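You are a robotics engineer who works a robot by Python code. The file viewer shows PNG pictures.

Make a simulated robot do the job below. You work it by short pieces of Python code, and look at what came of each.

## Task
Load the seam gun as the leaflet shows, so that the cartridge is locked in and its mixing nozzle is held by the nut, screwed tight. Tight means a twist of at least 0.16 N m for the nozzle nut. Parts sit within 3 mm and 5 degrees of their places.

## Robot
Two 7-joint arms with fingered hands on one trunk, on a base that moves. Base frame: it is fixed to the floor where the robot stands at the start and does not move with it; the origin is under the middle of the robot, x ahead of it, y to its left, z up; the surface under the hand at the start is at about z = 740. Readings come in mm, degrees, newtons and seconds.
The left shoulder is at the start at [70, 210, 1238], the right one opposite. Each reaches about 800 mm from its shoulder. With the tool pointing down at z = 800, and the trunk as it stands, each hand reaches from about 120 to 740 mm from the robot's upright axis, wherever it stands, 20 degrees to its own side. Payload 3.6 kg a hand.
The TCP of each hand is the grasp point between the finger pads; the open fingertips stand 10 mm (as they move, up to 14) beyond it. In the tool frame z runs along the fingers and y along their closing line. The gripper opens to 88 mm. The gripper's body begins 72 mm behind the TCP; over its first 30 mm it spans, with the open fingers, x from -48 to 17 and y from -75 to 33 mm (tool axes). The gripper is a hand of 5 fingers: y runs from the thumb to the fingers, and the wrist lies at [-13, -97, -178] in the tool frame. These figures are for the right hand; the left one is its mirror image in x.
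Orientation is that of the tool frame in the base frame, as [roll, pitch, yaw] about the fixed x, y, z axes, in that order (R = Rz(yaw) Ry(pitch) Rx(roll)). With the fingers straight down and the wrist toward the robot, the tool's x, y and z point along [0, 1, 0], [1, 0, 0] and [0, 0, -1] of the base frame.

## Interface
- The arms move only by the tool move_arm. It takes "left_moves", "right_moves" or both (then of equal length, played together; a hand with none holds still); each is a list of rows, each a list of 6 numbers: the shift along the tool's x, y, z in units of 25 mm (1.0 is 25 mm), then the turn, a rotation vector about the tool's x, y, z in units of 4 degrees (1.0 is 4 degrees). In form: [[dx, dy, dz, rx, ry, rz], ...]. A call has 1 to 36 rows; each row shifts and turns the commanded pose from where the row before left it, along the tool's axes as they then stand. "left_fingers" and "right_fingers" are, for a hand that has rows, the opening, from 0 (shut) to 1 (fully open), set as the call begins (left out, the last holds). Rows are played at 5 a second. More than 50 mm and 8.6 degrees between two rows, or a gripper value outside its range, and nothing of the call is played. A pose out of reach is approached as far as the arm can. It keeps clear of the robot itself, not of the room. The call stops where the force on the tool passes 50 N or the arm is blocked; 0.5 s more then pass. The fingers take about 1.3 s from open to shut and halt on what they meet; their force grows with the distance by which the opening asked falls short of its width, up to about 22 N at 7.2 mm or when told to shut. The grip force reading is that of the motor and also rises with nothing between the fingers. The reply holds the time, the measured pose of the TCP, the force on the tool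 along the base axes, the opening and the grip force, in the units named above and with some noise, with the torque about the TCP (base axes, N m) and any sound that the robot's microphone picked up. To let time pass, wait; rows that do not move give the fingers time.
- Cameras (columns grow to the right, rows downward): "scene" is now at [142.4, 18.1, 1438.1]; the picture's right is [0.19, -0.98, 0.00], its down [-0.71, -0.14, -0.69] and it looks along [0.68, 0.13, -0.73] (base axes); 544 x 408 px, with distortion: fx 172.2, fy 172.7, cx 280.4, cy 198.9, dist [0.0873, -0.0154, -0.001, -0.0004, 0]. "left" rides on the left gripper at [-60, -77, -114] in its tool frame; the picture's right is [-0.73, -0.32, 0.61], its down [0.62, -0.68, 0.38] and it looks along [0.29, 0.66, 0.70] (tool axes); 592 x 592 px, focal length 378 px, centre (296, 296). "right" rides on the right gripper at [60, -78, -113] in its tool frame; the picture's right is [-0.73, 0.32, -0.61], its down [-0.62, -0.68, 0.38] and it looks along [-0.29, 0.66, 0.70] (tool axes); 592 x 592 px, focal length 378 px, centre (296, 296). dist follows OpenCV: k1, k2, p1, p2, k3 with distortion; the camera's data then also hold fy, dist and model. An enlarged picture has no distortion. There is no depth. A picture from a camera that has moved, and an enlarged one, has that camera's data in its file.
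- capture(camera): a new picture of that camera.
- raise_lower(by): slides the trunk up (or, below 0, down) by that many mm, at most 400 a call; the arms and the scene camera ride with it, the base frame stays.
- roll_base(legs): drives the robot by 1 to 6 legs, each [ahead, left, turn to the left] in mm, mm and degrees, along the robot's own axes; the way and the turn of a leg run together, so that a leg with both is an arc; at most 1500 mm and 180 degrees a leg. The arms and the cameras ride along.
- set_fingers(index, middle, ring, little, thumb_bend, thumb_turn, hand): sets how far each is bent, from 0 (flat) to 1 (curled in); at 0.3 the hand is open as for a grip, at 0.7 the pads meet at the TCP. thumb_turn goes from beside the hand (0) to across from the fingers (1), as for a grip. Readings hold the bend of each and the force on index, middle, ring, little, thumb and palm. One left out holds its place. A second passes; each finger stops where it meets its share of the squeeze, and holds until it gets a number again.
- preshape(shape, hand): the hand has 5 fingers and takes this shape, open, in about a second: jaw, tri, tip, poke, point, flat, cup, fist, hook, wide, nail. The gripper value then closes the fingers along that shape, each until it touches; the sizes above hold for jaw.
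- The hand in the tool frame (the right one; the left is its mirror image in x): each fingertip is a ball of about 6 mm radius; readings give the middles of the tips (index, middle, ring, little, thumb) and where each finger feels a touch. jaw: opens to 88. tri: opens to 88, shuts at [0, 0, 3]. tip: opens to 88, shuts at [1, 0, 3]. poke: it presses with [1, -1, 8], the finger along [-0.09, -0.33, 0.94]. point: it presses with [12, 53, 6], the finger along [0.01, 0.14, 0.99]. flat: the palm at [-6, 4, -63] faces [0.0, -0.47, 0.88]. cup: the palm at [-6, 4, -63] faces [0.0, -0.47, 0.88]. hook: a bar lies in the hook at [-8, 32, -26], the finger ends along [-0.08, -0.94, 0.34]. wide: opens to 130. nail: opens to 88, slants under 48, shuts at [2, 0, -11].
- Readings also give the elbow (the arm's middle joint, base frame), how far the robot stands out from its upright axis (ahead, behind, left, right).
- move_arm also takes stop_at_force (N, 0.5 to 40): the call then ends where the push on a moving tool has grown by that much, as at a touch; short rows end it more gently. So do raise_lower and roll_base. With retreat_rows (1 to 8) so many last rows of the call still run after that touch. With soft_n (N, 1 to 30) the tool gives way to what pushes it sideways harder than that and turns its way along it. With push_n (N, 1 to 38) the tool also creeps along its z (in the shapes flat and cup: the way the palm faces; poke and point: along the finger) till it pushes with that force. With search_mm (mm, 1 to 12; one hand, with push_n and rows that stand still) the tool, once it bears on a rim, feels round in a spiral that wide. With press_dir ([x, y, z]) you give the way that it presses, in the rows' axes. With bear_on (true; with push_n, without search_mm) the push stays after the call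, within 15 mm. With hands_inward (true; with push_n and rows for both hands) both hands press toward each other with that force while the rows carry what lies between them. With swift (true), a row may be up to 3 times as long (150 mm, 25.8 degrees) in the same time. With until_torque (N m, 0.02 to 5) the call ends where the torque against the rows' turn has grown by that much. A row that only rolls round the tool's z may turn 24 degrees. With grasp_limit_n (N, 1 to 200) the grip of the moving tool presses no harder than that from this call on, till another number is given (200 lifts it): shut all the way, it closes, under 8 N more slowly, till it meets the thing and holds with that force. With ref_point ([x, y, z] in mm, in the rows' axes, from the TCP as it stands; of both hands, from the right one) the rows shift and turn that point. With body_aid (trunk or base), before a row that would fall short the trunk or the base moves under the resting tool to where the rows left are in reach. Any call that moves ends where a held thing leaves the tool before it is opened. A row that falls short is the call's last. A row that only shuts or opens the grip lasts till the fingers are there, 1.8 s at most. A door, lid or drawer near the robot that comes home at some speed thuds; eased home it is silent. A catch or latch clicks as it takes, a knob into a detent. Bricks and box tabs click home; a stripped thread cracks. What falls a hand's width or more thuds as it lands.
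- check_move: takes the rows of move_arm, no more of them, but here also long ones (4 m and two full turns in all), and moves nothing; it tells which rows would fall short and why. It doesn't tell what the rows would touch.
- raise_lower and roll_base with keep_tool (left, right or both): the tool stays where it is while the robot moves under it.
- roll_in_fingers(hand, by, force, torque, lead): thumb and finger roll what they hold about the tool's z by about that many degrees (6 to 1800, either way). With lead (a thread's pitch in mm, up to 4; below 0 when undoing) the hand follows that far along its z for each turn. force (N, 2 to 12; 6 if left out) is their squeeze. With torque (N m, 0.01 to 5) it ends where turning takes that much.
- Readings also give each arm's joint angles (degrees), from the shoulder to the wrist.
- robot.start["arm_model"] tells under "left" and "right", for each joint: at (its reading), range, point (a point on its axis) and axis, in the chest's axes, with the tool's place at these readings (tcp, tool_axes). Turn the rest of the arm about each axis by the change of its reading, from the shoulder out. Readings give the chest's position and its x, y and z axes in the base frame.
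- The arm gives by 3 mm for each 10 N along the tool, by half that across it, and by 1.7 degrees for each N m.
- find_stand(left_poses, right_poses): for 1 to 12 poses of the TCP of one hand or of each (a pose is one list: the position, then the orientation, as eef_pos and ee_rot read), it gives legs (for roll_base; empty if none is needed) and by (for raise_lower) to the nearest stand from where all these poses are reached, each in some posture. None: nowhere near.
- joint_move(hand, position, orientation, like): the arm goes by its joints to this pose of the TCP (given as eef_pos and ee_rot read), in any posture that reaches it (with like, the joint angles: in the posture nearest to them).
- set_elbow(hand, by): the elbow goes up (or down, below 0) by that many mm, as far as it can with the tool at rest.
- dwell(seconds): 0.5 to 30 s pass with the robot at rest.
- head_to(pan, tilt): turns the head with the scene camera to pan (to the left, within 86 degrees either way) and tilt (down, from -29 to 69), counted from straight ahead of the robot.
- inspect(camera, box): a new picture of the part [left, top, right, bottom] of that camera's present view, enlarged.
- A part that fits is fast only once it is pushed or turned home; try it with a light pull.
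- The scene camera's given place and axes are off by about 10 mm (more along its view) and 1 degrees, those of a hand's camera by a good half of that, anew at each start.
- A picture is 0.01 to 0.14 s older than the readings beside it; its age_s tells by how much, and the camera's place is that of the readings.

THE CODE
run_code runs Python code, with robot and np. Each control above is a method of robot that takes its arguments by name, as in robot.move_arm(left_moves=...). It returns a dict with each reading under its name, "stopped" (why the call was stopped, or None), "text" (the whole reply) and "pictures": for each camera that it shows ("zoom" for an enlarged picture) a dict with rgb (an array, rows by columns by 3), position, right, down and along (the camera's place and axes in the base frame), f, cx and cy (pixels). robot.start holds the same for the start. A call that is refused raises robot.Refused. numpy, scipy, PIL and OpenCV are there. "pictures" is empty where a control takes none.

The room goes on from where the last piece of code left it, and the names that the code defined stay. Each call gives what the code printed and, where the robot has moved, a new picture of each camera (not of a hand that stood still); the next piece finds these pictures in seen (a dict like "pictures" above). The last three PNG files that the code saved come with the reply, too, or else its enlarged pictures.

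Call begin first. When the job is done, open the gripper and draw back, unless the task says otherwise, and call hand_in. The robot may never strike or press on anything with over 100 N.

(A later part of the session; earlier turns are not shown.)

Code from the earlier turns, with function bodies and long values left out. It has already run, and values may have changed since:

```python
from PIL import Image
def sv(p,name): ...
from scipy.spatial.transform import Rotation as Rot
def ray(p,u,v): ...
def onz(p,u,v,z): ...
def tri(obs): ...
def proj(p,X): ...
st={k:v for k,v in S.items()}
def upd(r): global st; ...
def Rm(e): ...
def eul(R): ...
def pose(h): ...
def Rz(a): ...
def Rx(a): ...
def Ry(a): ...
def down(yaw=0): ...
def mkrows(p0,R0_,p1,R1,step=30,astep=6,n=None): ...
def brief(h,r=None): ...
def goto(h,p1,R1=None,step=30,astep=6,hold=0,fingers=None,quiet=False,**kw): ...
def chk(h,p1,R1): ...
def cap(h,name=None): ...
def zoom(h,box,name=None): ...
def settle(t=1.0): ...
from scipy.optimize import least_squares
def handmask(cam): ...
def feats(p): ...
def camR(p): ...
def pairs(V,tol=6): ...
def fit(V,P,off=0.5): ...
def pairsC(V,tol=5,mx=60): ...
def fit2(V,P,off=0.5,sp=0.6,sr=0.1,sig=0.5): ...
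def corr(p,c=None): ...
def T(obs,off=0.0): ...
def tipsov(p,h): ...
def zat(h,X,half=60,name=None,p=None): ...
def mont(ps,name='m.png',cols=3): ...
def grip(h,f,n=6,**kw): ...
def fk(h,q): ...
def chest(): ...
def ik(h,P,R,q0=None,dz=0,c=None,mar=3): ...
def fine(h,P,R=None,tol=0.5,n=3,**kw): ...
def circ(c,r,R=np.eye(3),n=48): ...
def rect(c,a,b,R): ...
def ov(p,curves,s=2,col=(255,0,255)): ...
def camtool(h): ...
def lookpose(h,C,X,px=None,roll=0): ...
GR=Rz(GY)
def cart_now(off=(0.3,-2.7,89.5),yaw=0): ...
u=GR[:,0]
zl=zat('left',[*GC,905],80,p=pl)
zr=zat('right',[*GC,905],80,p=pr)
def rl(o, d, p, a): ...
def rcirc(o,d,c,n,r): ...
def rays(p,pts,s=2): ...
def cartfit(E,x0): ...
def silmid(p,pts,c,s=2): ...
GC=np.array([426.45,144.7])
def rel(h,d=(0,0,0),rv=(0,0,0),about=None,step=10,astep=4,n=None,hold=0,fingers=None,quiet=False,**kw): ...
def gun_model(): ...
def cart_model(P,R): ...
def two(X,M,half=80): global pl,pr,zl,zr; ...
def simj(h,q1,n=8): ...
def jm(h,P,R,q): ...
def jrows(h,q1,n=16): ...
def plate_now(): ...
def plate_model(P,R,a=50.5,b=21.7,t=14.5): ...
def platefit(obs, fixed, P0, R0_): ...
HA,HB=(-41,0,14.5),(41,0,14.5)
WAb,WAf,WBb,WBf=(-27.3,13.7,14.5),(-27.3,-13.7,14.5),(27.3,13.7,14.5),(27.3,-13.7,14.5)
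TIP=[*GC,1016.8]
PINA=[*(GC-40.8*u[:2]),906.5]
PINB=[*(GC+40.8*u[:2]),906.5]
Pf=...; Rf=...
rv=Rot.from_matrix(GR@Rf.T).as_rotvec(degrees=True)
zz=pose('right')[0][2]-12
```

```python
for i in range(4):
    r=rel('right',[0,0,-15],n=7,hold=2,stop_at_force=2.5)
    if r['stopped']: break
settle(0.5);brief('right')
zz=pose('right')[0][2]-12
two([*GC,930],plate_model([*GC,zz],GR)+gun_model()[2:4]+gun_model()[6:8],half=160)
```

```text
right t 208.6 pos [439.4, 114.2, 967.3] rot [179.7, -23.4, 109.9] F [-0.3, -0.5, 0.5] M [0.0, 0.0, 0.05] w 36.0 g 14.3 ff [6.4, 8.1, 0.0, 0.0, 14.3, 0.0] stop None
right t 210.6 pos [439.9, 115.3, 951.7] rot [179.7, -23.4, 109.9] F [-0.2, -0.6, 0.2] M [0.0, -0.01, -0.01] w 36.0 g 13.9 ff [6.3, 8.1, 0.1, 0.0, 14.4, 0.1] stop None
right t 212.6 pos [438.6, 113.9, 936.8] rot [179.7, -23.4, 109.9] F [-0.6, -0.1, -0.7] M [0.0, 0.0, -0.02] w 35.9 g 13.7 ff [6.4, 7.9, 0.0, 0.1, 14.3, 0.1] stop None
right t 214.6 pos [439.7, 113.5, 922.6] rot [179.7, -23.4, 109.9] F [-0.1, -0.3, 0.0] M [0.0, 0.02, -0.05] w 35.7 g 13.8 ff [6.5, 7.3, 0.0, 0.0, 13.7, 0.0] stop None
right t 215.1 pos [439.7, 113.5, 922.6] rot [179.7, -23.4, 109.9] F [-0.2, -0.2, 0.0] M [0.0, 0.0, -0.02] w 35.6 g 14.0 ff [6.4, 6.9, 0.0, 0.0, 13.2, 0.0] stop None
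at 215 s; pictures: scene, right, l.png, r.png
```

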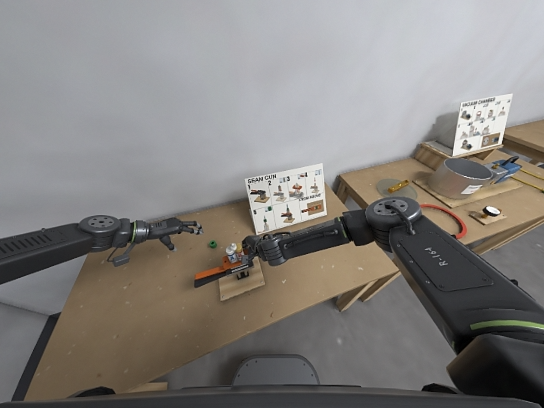

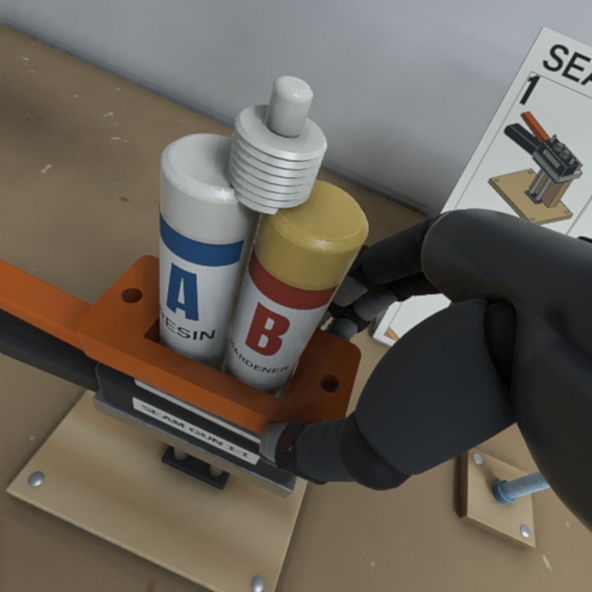

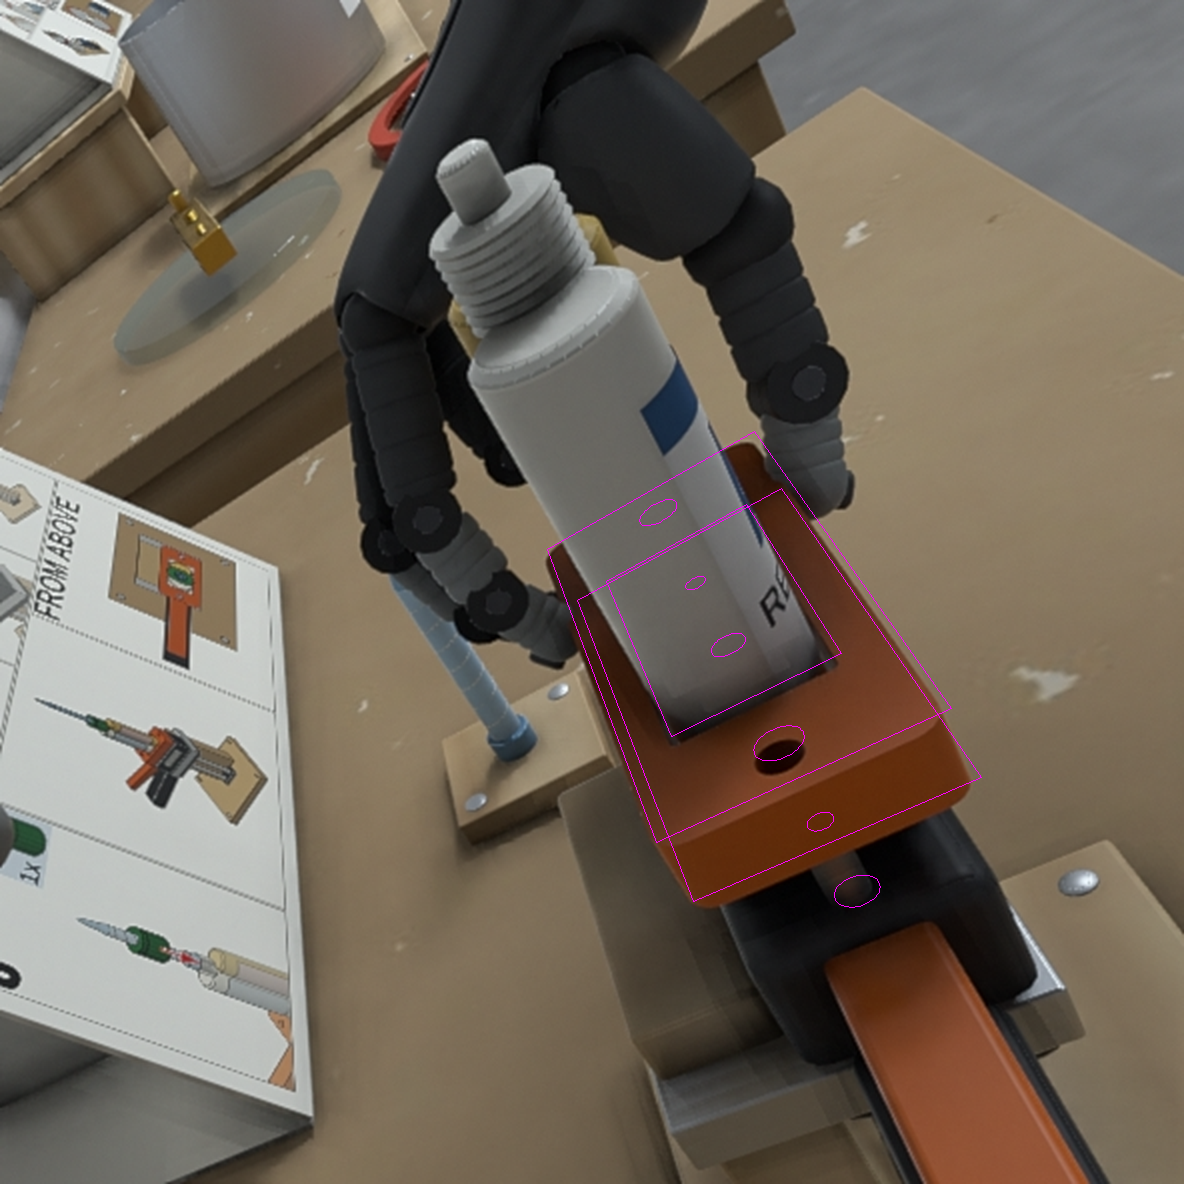

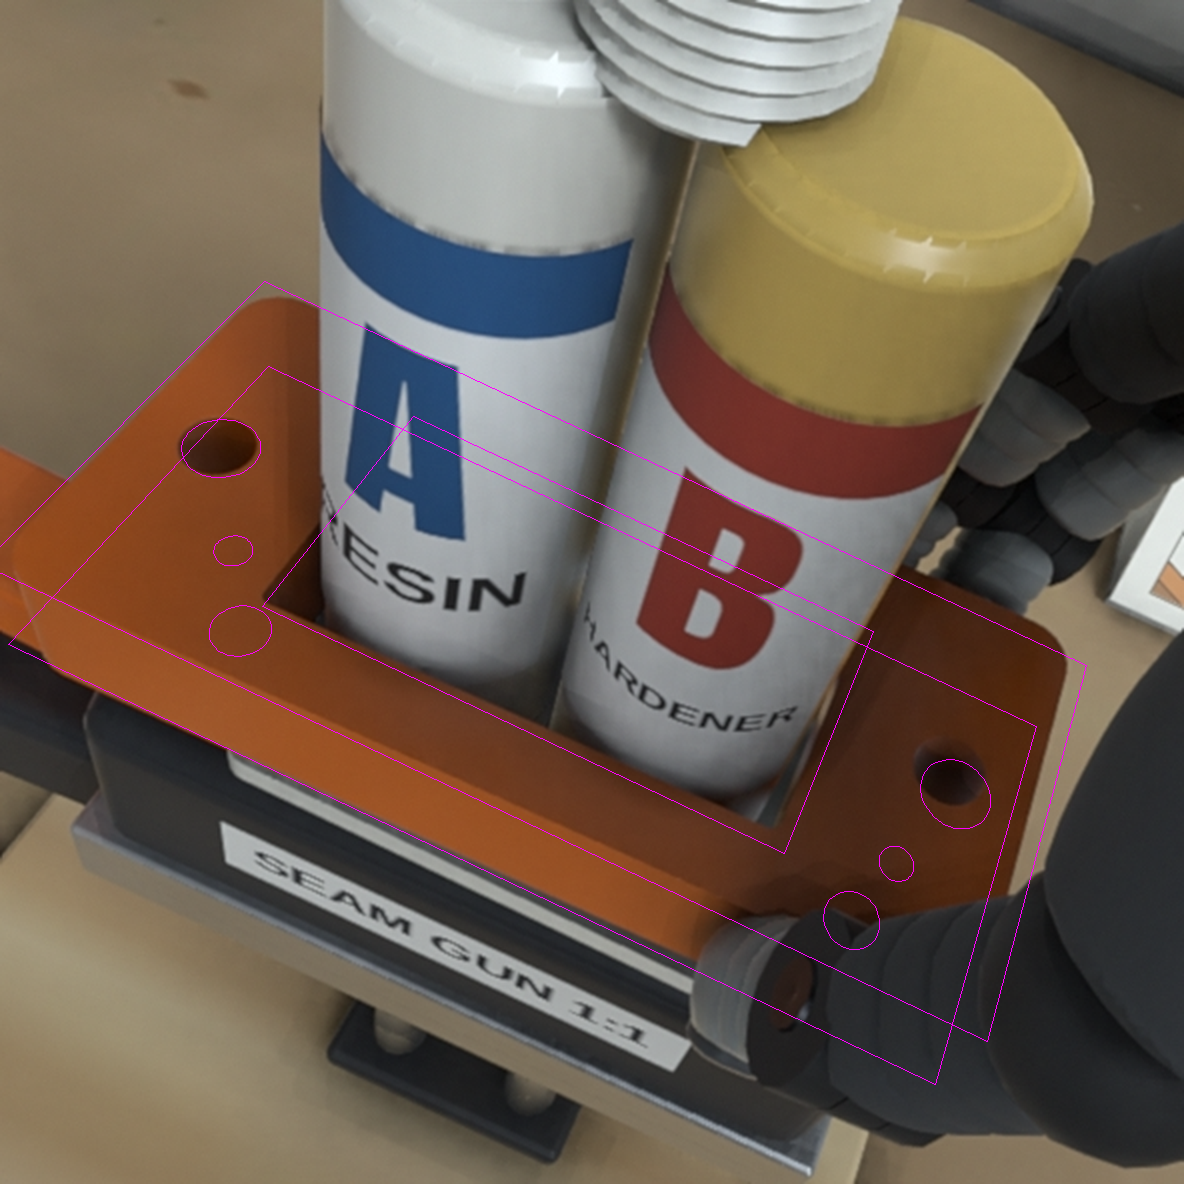

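```python
def extra(r):
    ls=[l for l in r['text'].split('\n') if not l.startswith(('left_','right_','time_s','trunk','robot x','stands','chest','head'))]
    if ls: print('  >>',' | '.join(ls))
for i in range(5):
    r=rel('right',[0,0,-3.5],n=4,hold=2,stop_at_force=4); extra(r)
    if r['stopped']: break
settle(0.5);brief('right')
zz=pose('right')[0][2]-12
two([*GC,910],plate_model([*GC,zz],GR)+gun_model()[2:4]+gun_model()[6:8],half=160)
```

```text
right t 216.5 pos [439.3, 114.8, 918.1] rot [179.7, -23.4, 109.9] F [0.7, 0.0, -0.2] M [-0.03, 0.0, 0.02] w 35.6 g 13.7 ff [6.4, 6.9, 0.0, 0.0, 13.2, 0.0] stop None
  >> right joints allow a turn about the tool's z of: [130.0, -130.0]
right t 217.9 pos [440.3, 113.6, 914.5] rot [179.7, -23.4, 110.0] F [-0.2, 0.5, 0.5] M [-0.03, -0.01, -0.01] w 35.6 g 14.0 ff [6.3, 6.8, 0.0, 0.0, 13.2, 0.0] stop None
  >> right joints allow a turn about the tool's z of: [130.0, -130.0]
right t 219.3 pos [438.6, 113.9, 911.0] rot [179.7, -23.4, 110.0] F [0.0, -0.1, -0.8] M [-0.02, -0.03, -0.04] w 35.6 g 14.1 ff [6.3, 6.9, 0.1, 0.0, 13.3, 0.1] stop None
  >> right joints allow a turn about the tool's z of: [130.0, -130.0]
right t 220.7 pos [439.2, 114.0, 908.8] rot [179.7, -23.4, 109.9] F [-0.4, -2.9, 0.7] M [0.0, -0.01, -0.02] w 35.7 g 14.2 ff [6.4, 6.8, 0.1, 0.0, 14.5, 0.1] stop None
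  >> right joints allow a turn about the tool's z of: [130.0, -120.0]
right t 222.5 pos [440.4, 113.9, 907.0] rot [179.6, -23.5, 110.0] F [-0.2, -2.8, 1.7] M [-0.01, 0.04, -0.02] w 35.6 g 13.8 ff [6.6, 6.8, 0.0, 0.1, 14.5, 0.0] stop stopped in row 6 (right hand): the force on the tool changed by as much as was asked; the commanded pose now lies on the row's line, as far along as the tool got
  >> right joints allow a turn about the tool's z of: [130.0, -120.0] | heard: snap | stopped in row 6 (right hand): the force on the tool changed by as much as was asked; the commanded pose now lies on the row's line, as far along as the tool got
right t 223.0 pos [440.4, 113.9, 907.0] rot [179.6, -23.5, 110.0] F [-0.8, -2.8, 1.6] M [-0.01, -0.03, -0.02] w 35.6 g 13.6 ff [6.6, 6.9, 0.0, 0.0, 14.6, 0.0] stop None
at 223 s; pictures: scene, right, l.png, r.png
```

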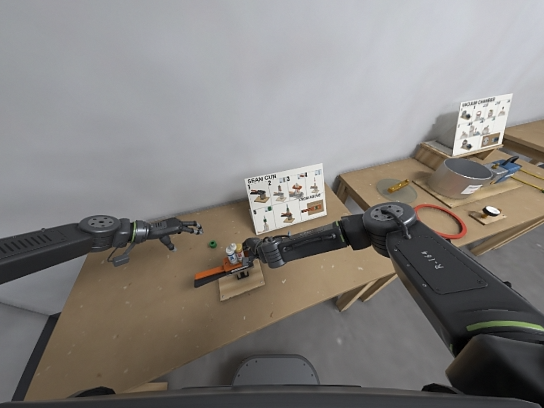

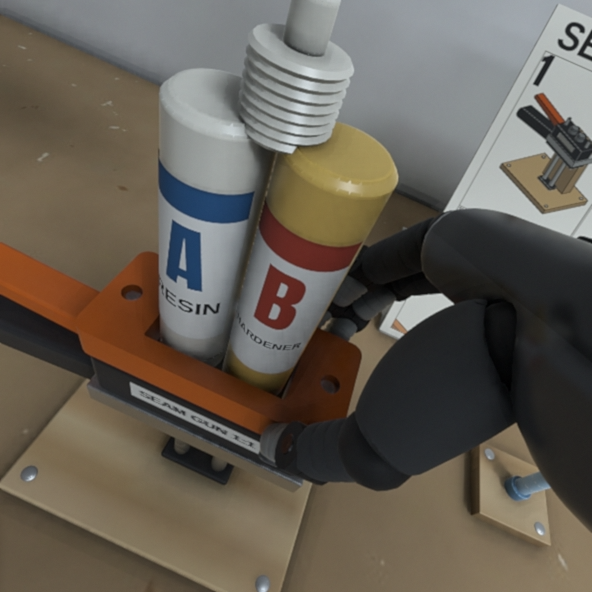

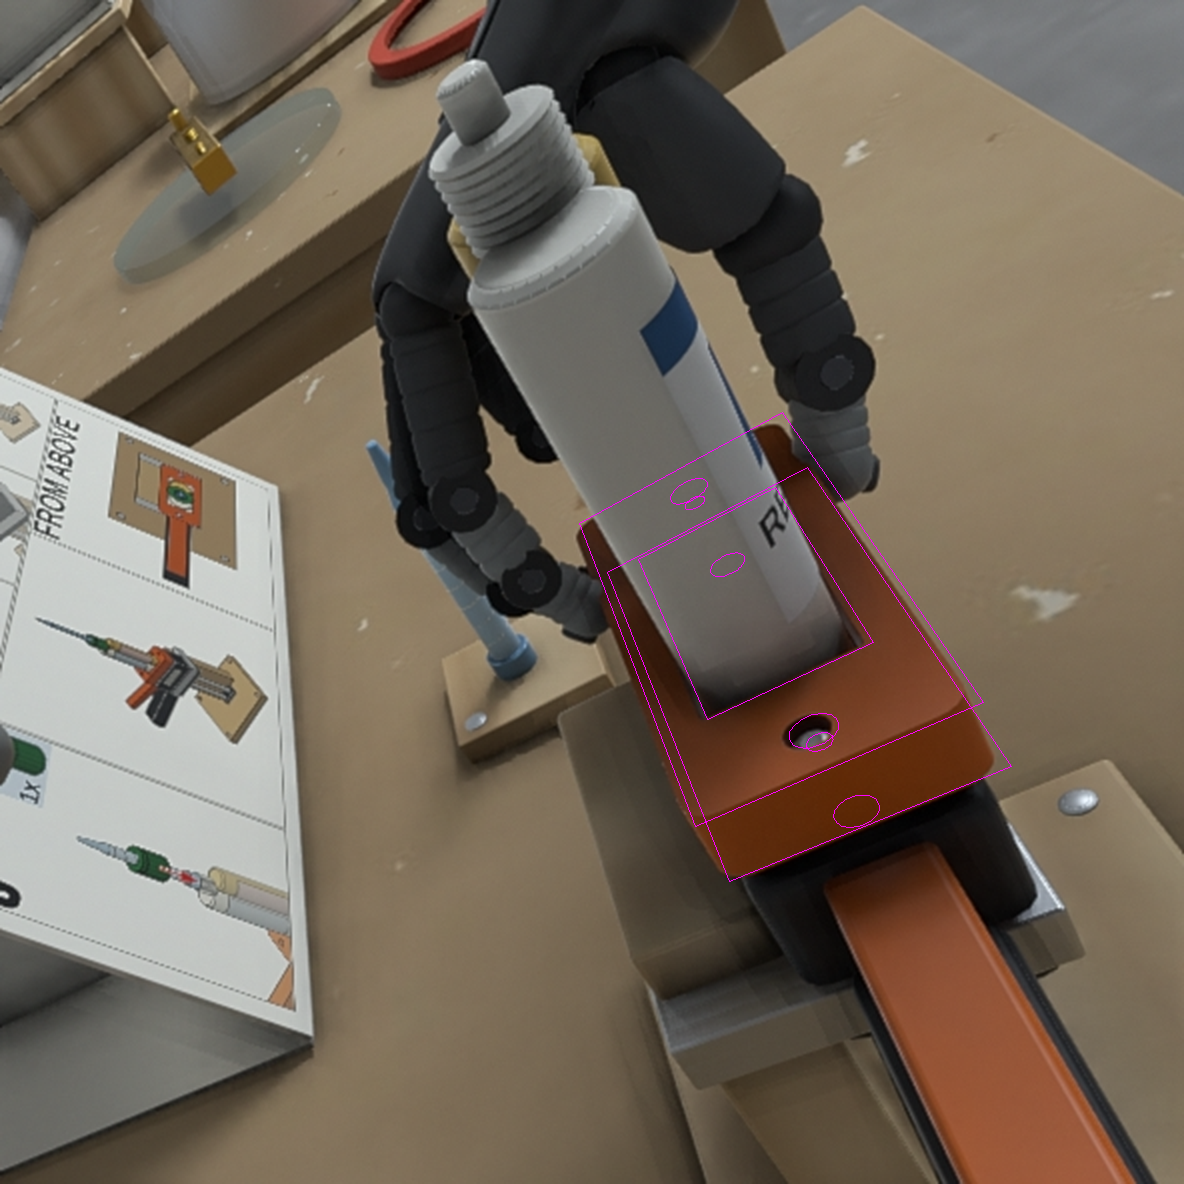

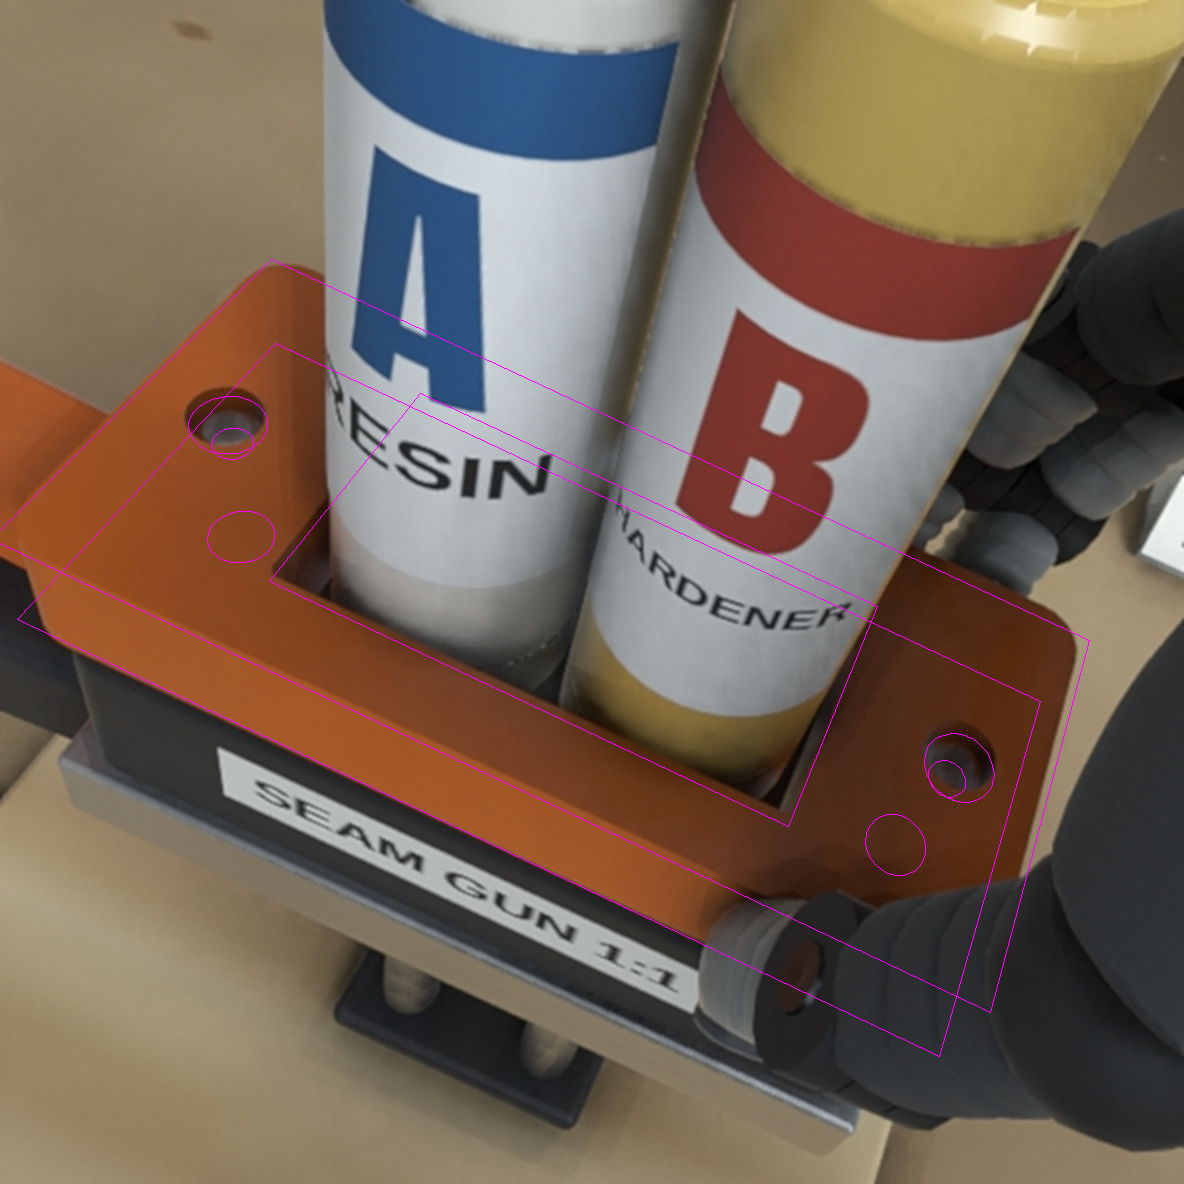

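```python
r=grip('right',0.56,4);brief('right');extra(r)
r=grip('right',0.75,3);brief('right');extra(r)
r=rel('right',[*(25*u[:2]),15],step=6,stop_at_force=4);extra(r)
r=rel('right',[*(70*u[:2]),30],step=20);extra(r)
for C in ([230,20,915],[250,-20,915],[220,60,920]):
  for roll in(-30,0):
    P,R=lookpose('right',np.array(C,float),[*GC,900],px=(150,200),roll=roll)
    print(C,roll,np.round(P),np.round(eul(R)),chk('right',P,R)[:70].split('\n')[0],'idx',np.round(P+R@[5,50,3]),'th',np.round(P+R@[0,-50,3]),'wr',np.round(P+R@[-13,-97,-178]))
```

```text
right t 224.7 pos [439.4, 114.9, 906.1] rot [179.6, -23.5, 110.0] F [-1.2, -0.3, -0.6] M [-0.01, 0.0, 0.02] w 50.0 g 0.1 ff [0.1, 0.0, 0.0, 0.0, 0.1, 0.0] stop None
  >> right joints allow a turn about the tool's z of: [130.0, -120.0]
right t 225.9 pos [439.3, 114.9, 906.1] rot [179.7, -23.4, 110.0] F [-1.0, -0.3, 0.4] M [-0.02, -0.01, -0.01] w 66.7 g 0.1 ff [0.0, 0.1, 0.0, 0.1, 0.1, 0.1] stop None
  >> right joints allow a turn about the tool's z of: [130.0, -120.0]
right t 227.6 pos [447.7, 90.9, 921.5] rot [179.7, -23.4, 110.0] F [-0.6, 0.4, 1.0] M [-0.01, -0.01, 0.0] w 66.7 g 0.0 ff [0.0, 0.1, 0.0, 0.0, 0.1, 0.0] stop None
  >> right joints allow a turn about the tool's z of: [140.0, -130.0]
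right t 228.8 pos [470.0, 24.5, 949.1] rot [179.6, -23.5, 110.0] F [-0.3, 0.9, 1.0] M [-0.01, -0.01, -0.02] w 66.7 g 0.1 ff [0.1, 0.1, 0.1, 0.1, 0.0, 0.1] stop None
  >> right joints allow a turn about the tool's z of: [150.0, -130.0]
[230, 20, 915] -30 [377.  17. 924.] [132.  21. 115.] every row is in reach idx [402.  48. 956.] th [355. -10. 888.] wr [197. -64. 971.]
[230, 20, 915] 0 [374.  17. 881.] [136.  -8. 114.] every row is in reach idx [408.  33. 915.] th [341.   8. 845.] wr [205. -81. 938.]
[250, -20, 915] -30 [395.   4. 925.] [131.  21. 126.] every row is in reach idx [413.  39. 956.] th [379. -26. 888.] wr [ 233. -109.  971.]
[250, -20, 915] 0 [392.   4. 882.] [135.  -8. 125.] every row is in reach idx [423.  25. 915.] th [361. -11. 845.] wr [ 244. -124.  938.]
[220, 60, 920] -30 [364.  31. 926.] [133.  21. 106.] every row is in reach idx [395.  58. 957.] th [338.   9. 890.] wr [174. -17. 978.]
[220, 60, 920] 0 [360.  32. 883.] [137.  -8. 104.] every row is in reach idx [397.  41. 916.] th [325.  28. 847.] wr [178. -35. 945.]
at 229 s; pictures: scene, right
```

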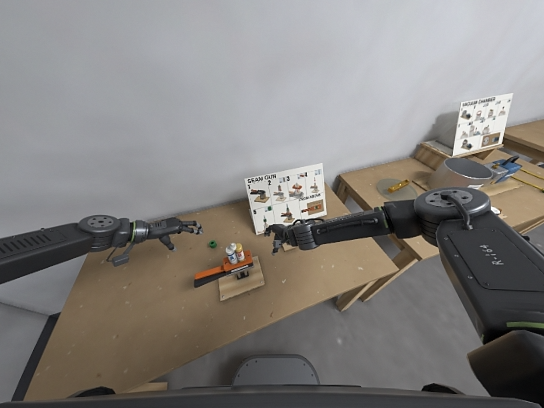

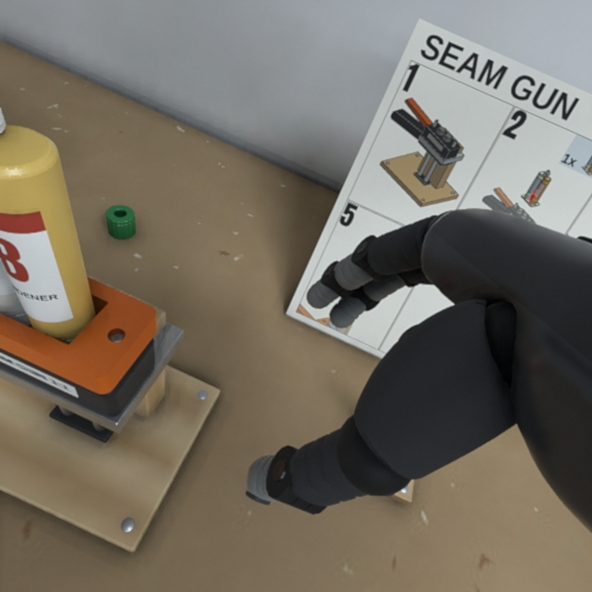

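```python
P,R=lookpose('right',np.array([250,-20,900.]),[*GC,895],px=(150,200),roll=-30)
goto('right',P,R,stop_at_force=5); settle()
SIDE=(P,R)
def upright(z,X,s=2):
    q=corr(z);a=proj(q,X);b=proj(q,np.array(X)+[0,0,10]);ang=np.degrees(np.arctan2(b[0]-a[0],a[1]-b[1]))
    return np.array(Image.fromarray(z['rgb']).resize((592*s,592*s),Image.LANCZOS).rotate(ang,Image.BICUBIC))
zr=zat('right',[*GC,897],90)
Image.fromarray(upright(zr,[*GC,897])).save('r.png')
```

```text
right t 232.8 pos [394.2, 3.2, 915.9] rot [128.9, 21.0, 125.1] F [0.7, 0.1, 0.2] M [-0.02, 0.0, 0.0] w 66.7 g 0.0 ff [0.1, 0.1, 0.0, 0.0, 0.0, 0.0] stop None
at 234 s; pictures: scene, right, r.png
```

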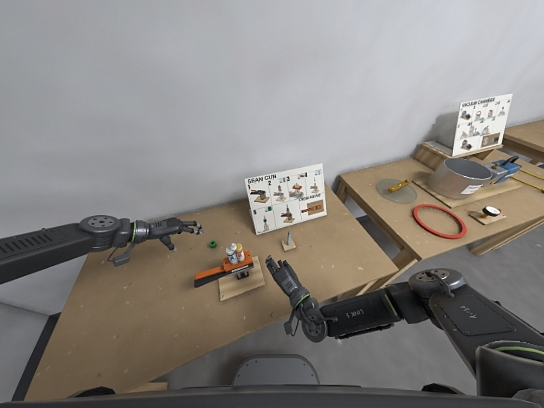

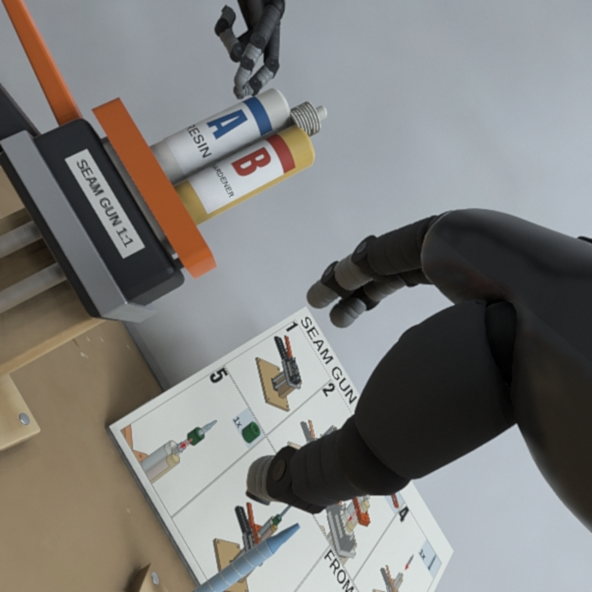

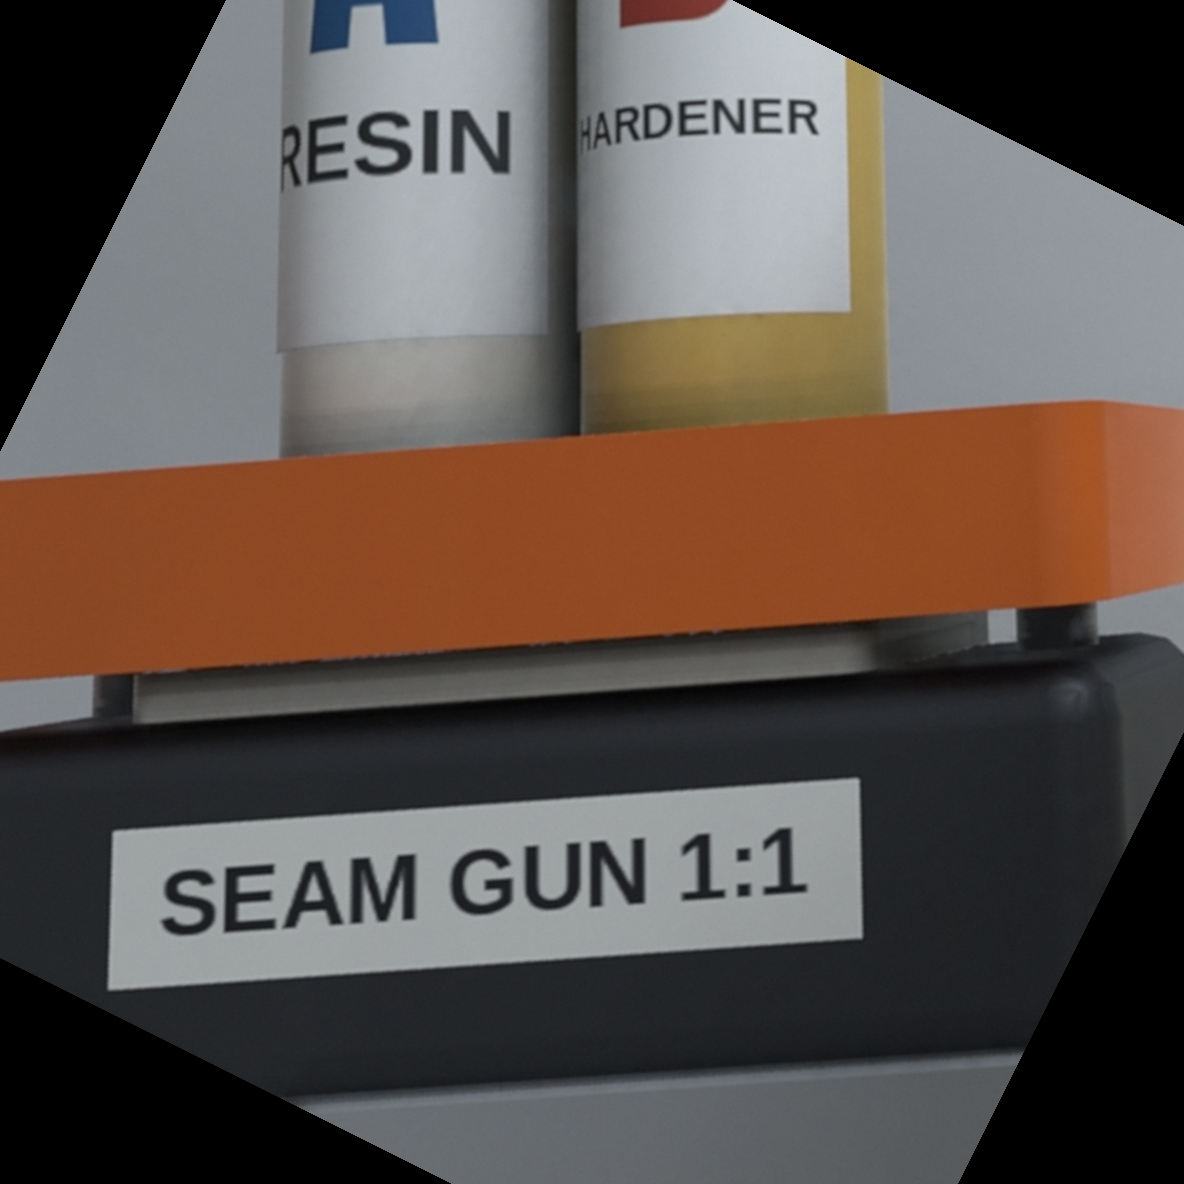

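```python
zr_ref=zr
upd(robot.preshape(shape='poke',hand='left')); print(st['left_fingertips'])
A=np.array([*(GC-43*u[:2]),909.])
for yaw,tilt in [(19,-30),(0,-30),(-15,-30),(-30,-30)]:
    R=down(yaw)@Ry(tilt);P=A+[0,0,25]-R@[-1,-1,8]
    print(yaw,tilt,np.round(P),chk('left',P,R)[:90].split('\n')[0],ik('left',P,R))
```

```text
[[-1.4, 6.0, 3.3], [7.4, -2.8, -34.1], [21.4, -6.1, -42.7], [32.8, -7.0, -45.9], [-9.6, 1.6, -32.8]]
19 -30 [412. 190. 940.] every row is in reach (array([  86.24,   58.01, -144.  ,  125.4 ,  161.  ,   50.85,  -19.96]), 8.370808634567119)
0 -30 [413. 190. 940.] every row is in reach (array([  89.71,   62.02, -142.31,  119.96,  161.  ,   27.41,  -33.62]), 0.0037098915224254517)
-15 -30 [415. 190. 940.] every row is in reach (array([  88.3 ,   63.35, -137.54,  113.46,  161.  ,    8.96,  -44.17]), 0.002226234055134763)
-30 -30 [416. 189. 940.] every row is in reach (array([  88.01,   61.  , -135.07,  106.  ,  161.  ,   -7.78,  -52.3 ]), 0.00146121148939751)
at 235 s; pictures: scene, left
```

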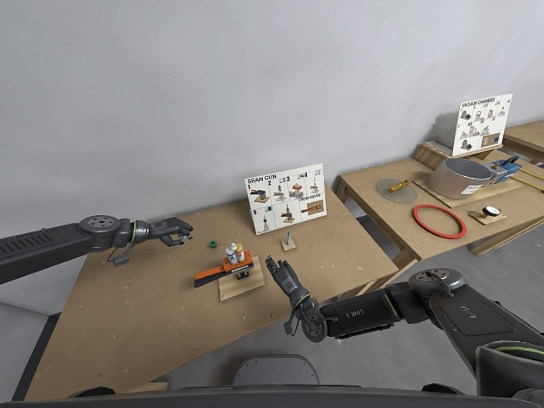

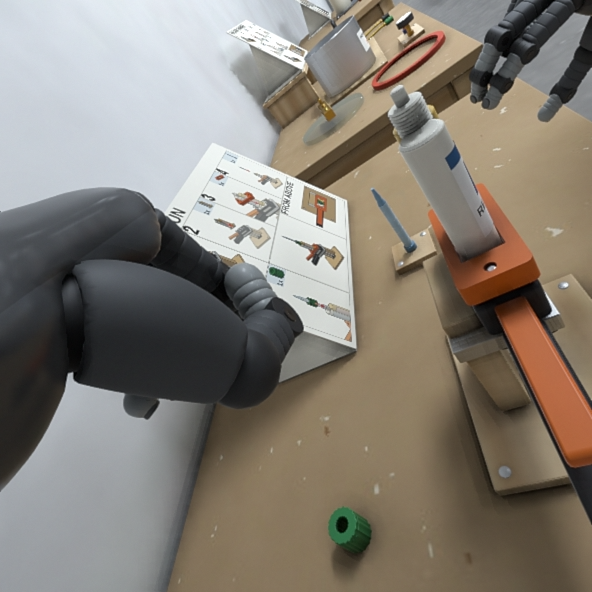

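```python
R=down(0)@Ry(-30);tipo=np.array([-1,2,9.])
P=A+[0,0,10]-R@tipo
goto('left',P+[*(-45*u[:2]),35],R,step=20,stop_at_force=4)
goto('left',P,R,step=10,stop_at_force=3); settle(0.5)
zr=zat('right',[*(GC-30*u[:2]),930],110)
Image.fromarray(upright(zr,[*GC,897])).save('r.png')
```

```text
left t 240.5 pos [395.8, 230.3, 960.1] rot [179.8, 30.2, 89.7] F [-0.7, -0.7, -0.6] M [-0.02, 0.0, -0.02] w 0.0 g 0.1 ff [0.1, 0.1, 0.0, 0.1, 0.1, 0.0] stop None
left t 243.3 pos [409.7, 192.6, 927.8] rot [179.9, 30.0, 90.1] F [-0.5, -0.1, -0.9] M [0.01, -0.01, 0.0] w 0.0 g 0.0 ff [0.1, 0.0, 0.1, 0.0, 0.0, 0.0] stop None
at 244 s; pictures: scene, left, r.png
```

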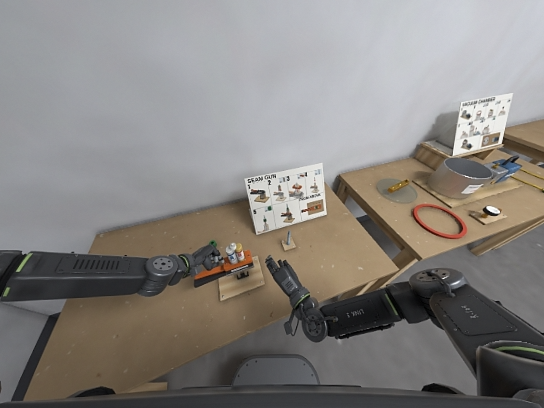

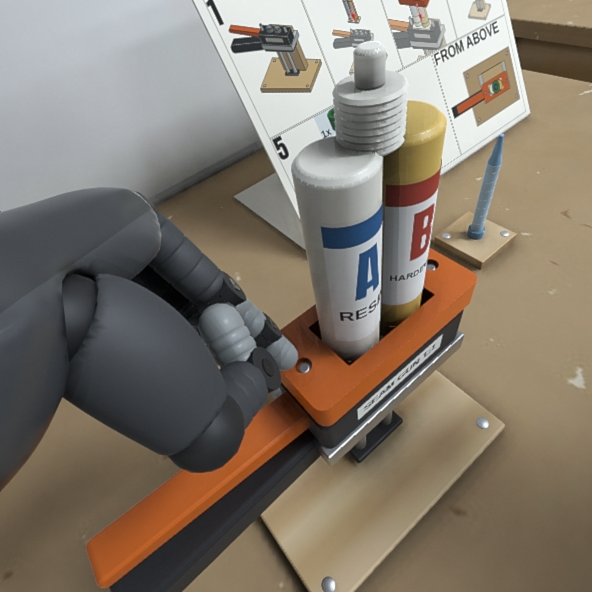

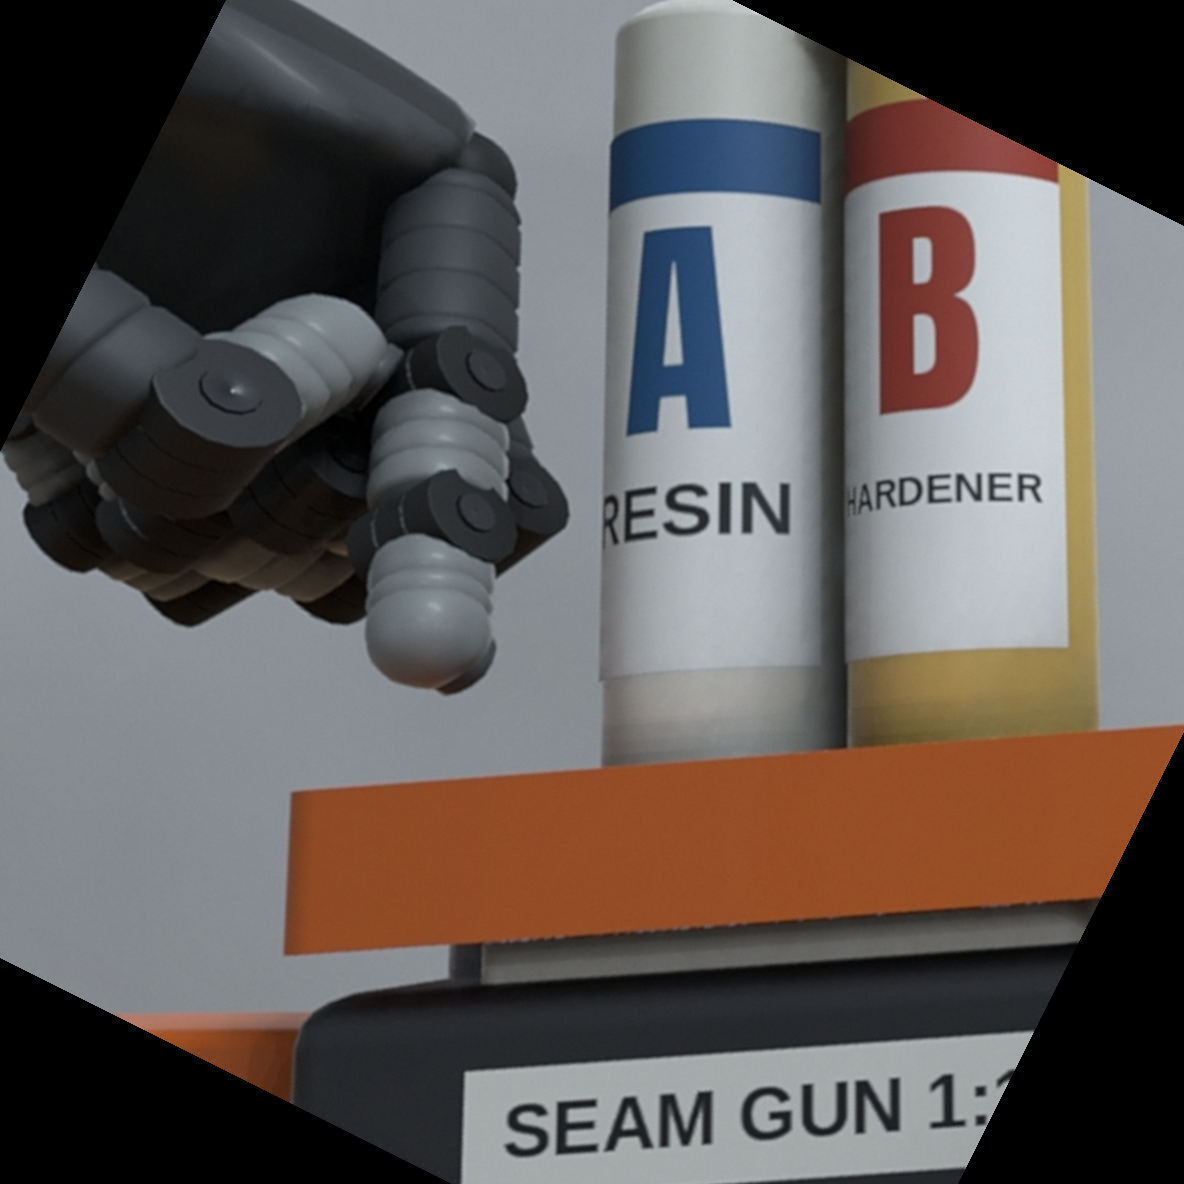

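```python
rel('left',[*(3*u[:2]),0])
box=[int(b) for b in np.r_[proj(corr(cap('right')),[*GC,897])-90,proj(corr(cap('right')),[*GC,897])+90]]
z0=zoom('right',box)
r=rel('left',[0,0,-14],n=8,hold=1,stop_at_force=3);extra(r)
for i in range(5):
    r=rel('left',[0,0,-2],n=2,hold=2,stop_at_force=12);extra(r)
    if st['left_wrist_force'][2]>14: break
z1=zoom('right',box)
r=rel('left',[0,0,20],step=6);extra(r)
z2=zoom('right',box)
mont([upright(z,[*GC,897],1) for z in (z0,z1,z2)])
```

```text
left t 245.0 pos [410.4, 189.3, 927.4] rot [179.9, 30.0, 90.0] F [0.3, -0.3, -0.2] M [0.01, 0.0, -0.01] w 0.0 g 0.0 ff [0.1, 0.1, 0.0, 0.0, 0.1, 0.0] stop None
left t 246.9 pos [410.0, 190.8, 917.9] rot [179.9, 30.0, 90.0] F [-0.2, 0.4, 0.5] M [-0.01, -0.02, 0.03] w 0.0 g 0.1 ff [0.5, 0.0, 0.0, 0.0, 0.0, 0.0] stop stopped in row 7 (left hand): the force on the tool changed by as much as was asked; the commanded pose now lies on the row's line, as far along as the tool got
  >> left joints allow a turn about the tool's z of: [20.0, 0.0] | stopped in row 7 (left hand): the force on the tool changed by as much as was asked; the commanded pose now lies on the row's line, as far along as the tool got
left t 247.9 pos [410.9, 190.8, 917.6] rot [179.7, 30.1, 90.0] F [1.1, -1.5, 6.5] M [-0.03, -0.03, -0.01] w 0.0 g 0.0 ff [6.7, 0.1, 0.0, 0.0, 0.0, 0.0] stop None
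  >> left joints allow a turn about the tool's z of: [20.0, 0.0]
left t 248.9 pos [410.8, 190.7, 917.6] rot [179.4, 30.0, 90.0] F [1.9, 0.1, 11.2] M [-0.01, -0.01, 0.02] w 0.0 g 0.2 ff [10.8, 0.0, 0.0, 0.0, 0.0, 0.1] stop None
  >> left joints allow a turn about the tool's z of: [20.0, -10.0]
left t 250.1 pos [411.3, 190.7, 917.1] rot [179.3, 30.0, 89.8] F [1.3, 0.4, 15.0] M [0.02, 0.01, 0.0] w 0.0 g 0.1 ff [15.1, 0.0, 0.0, 0.1, 0.0, 0.0] stop None
  >> left joints allow a turn about the tool's z of: [20.0, -10.0]
left t 251.5 pos [410.7, 190.4, 934.4] rot [179.8, 29.9, 90.0] F [0.2, 0.1, 0.4] M [0.0, 0.0, 0.02] w 0.0 g 0.1 ff [0.0, 0.0, 0.0, 0.1, 0.0, 0.1] stop None
  >> left joints allow a turn about the tool's z of: [20.0, 0.0]
at 252 s; pictures: scene, left, m.png
```

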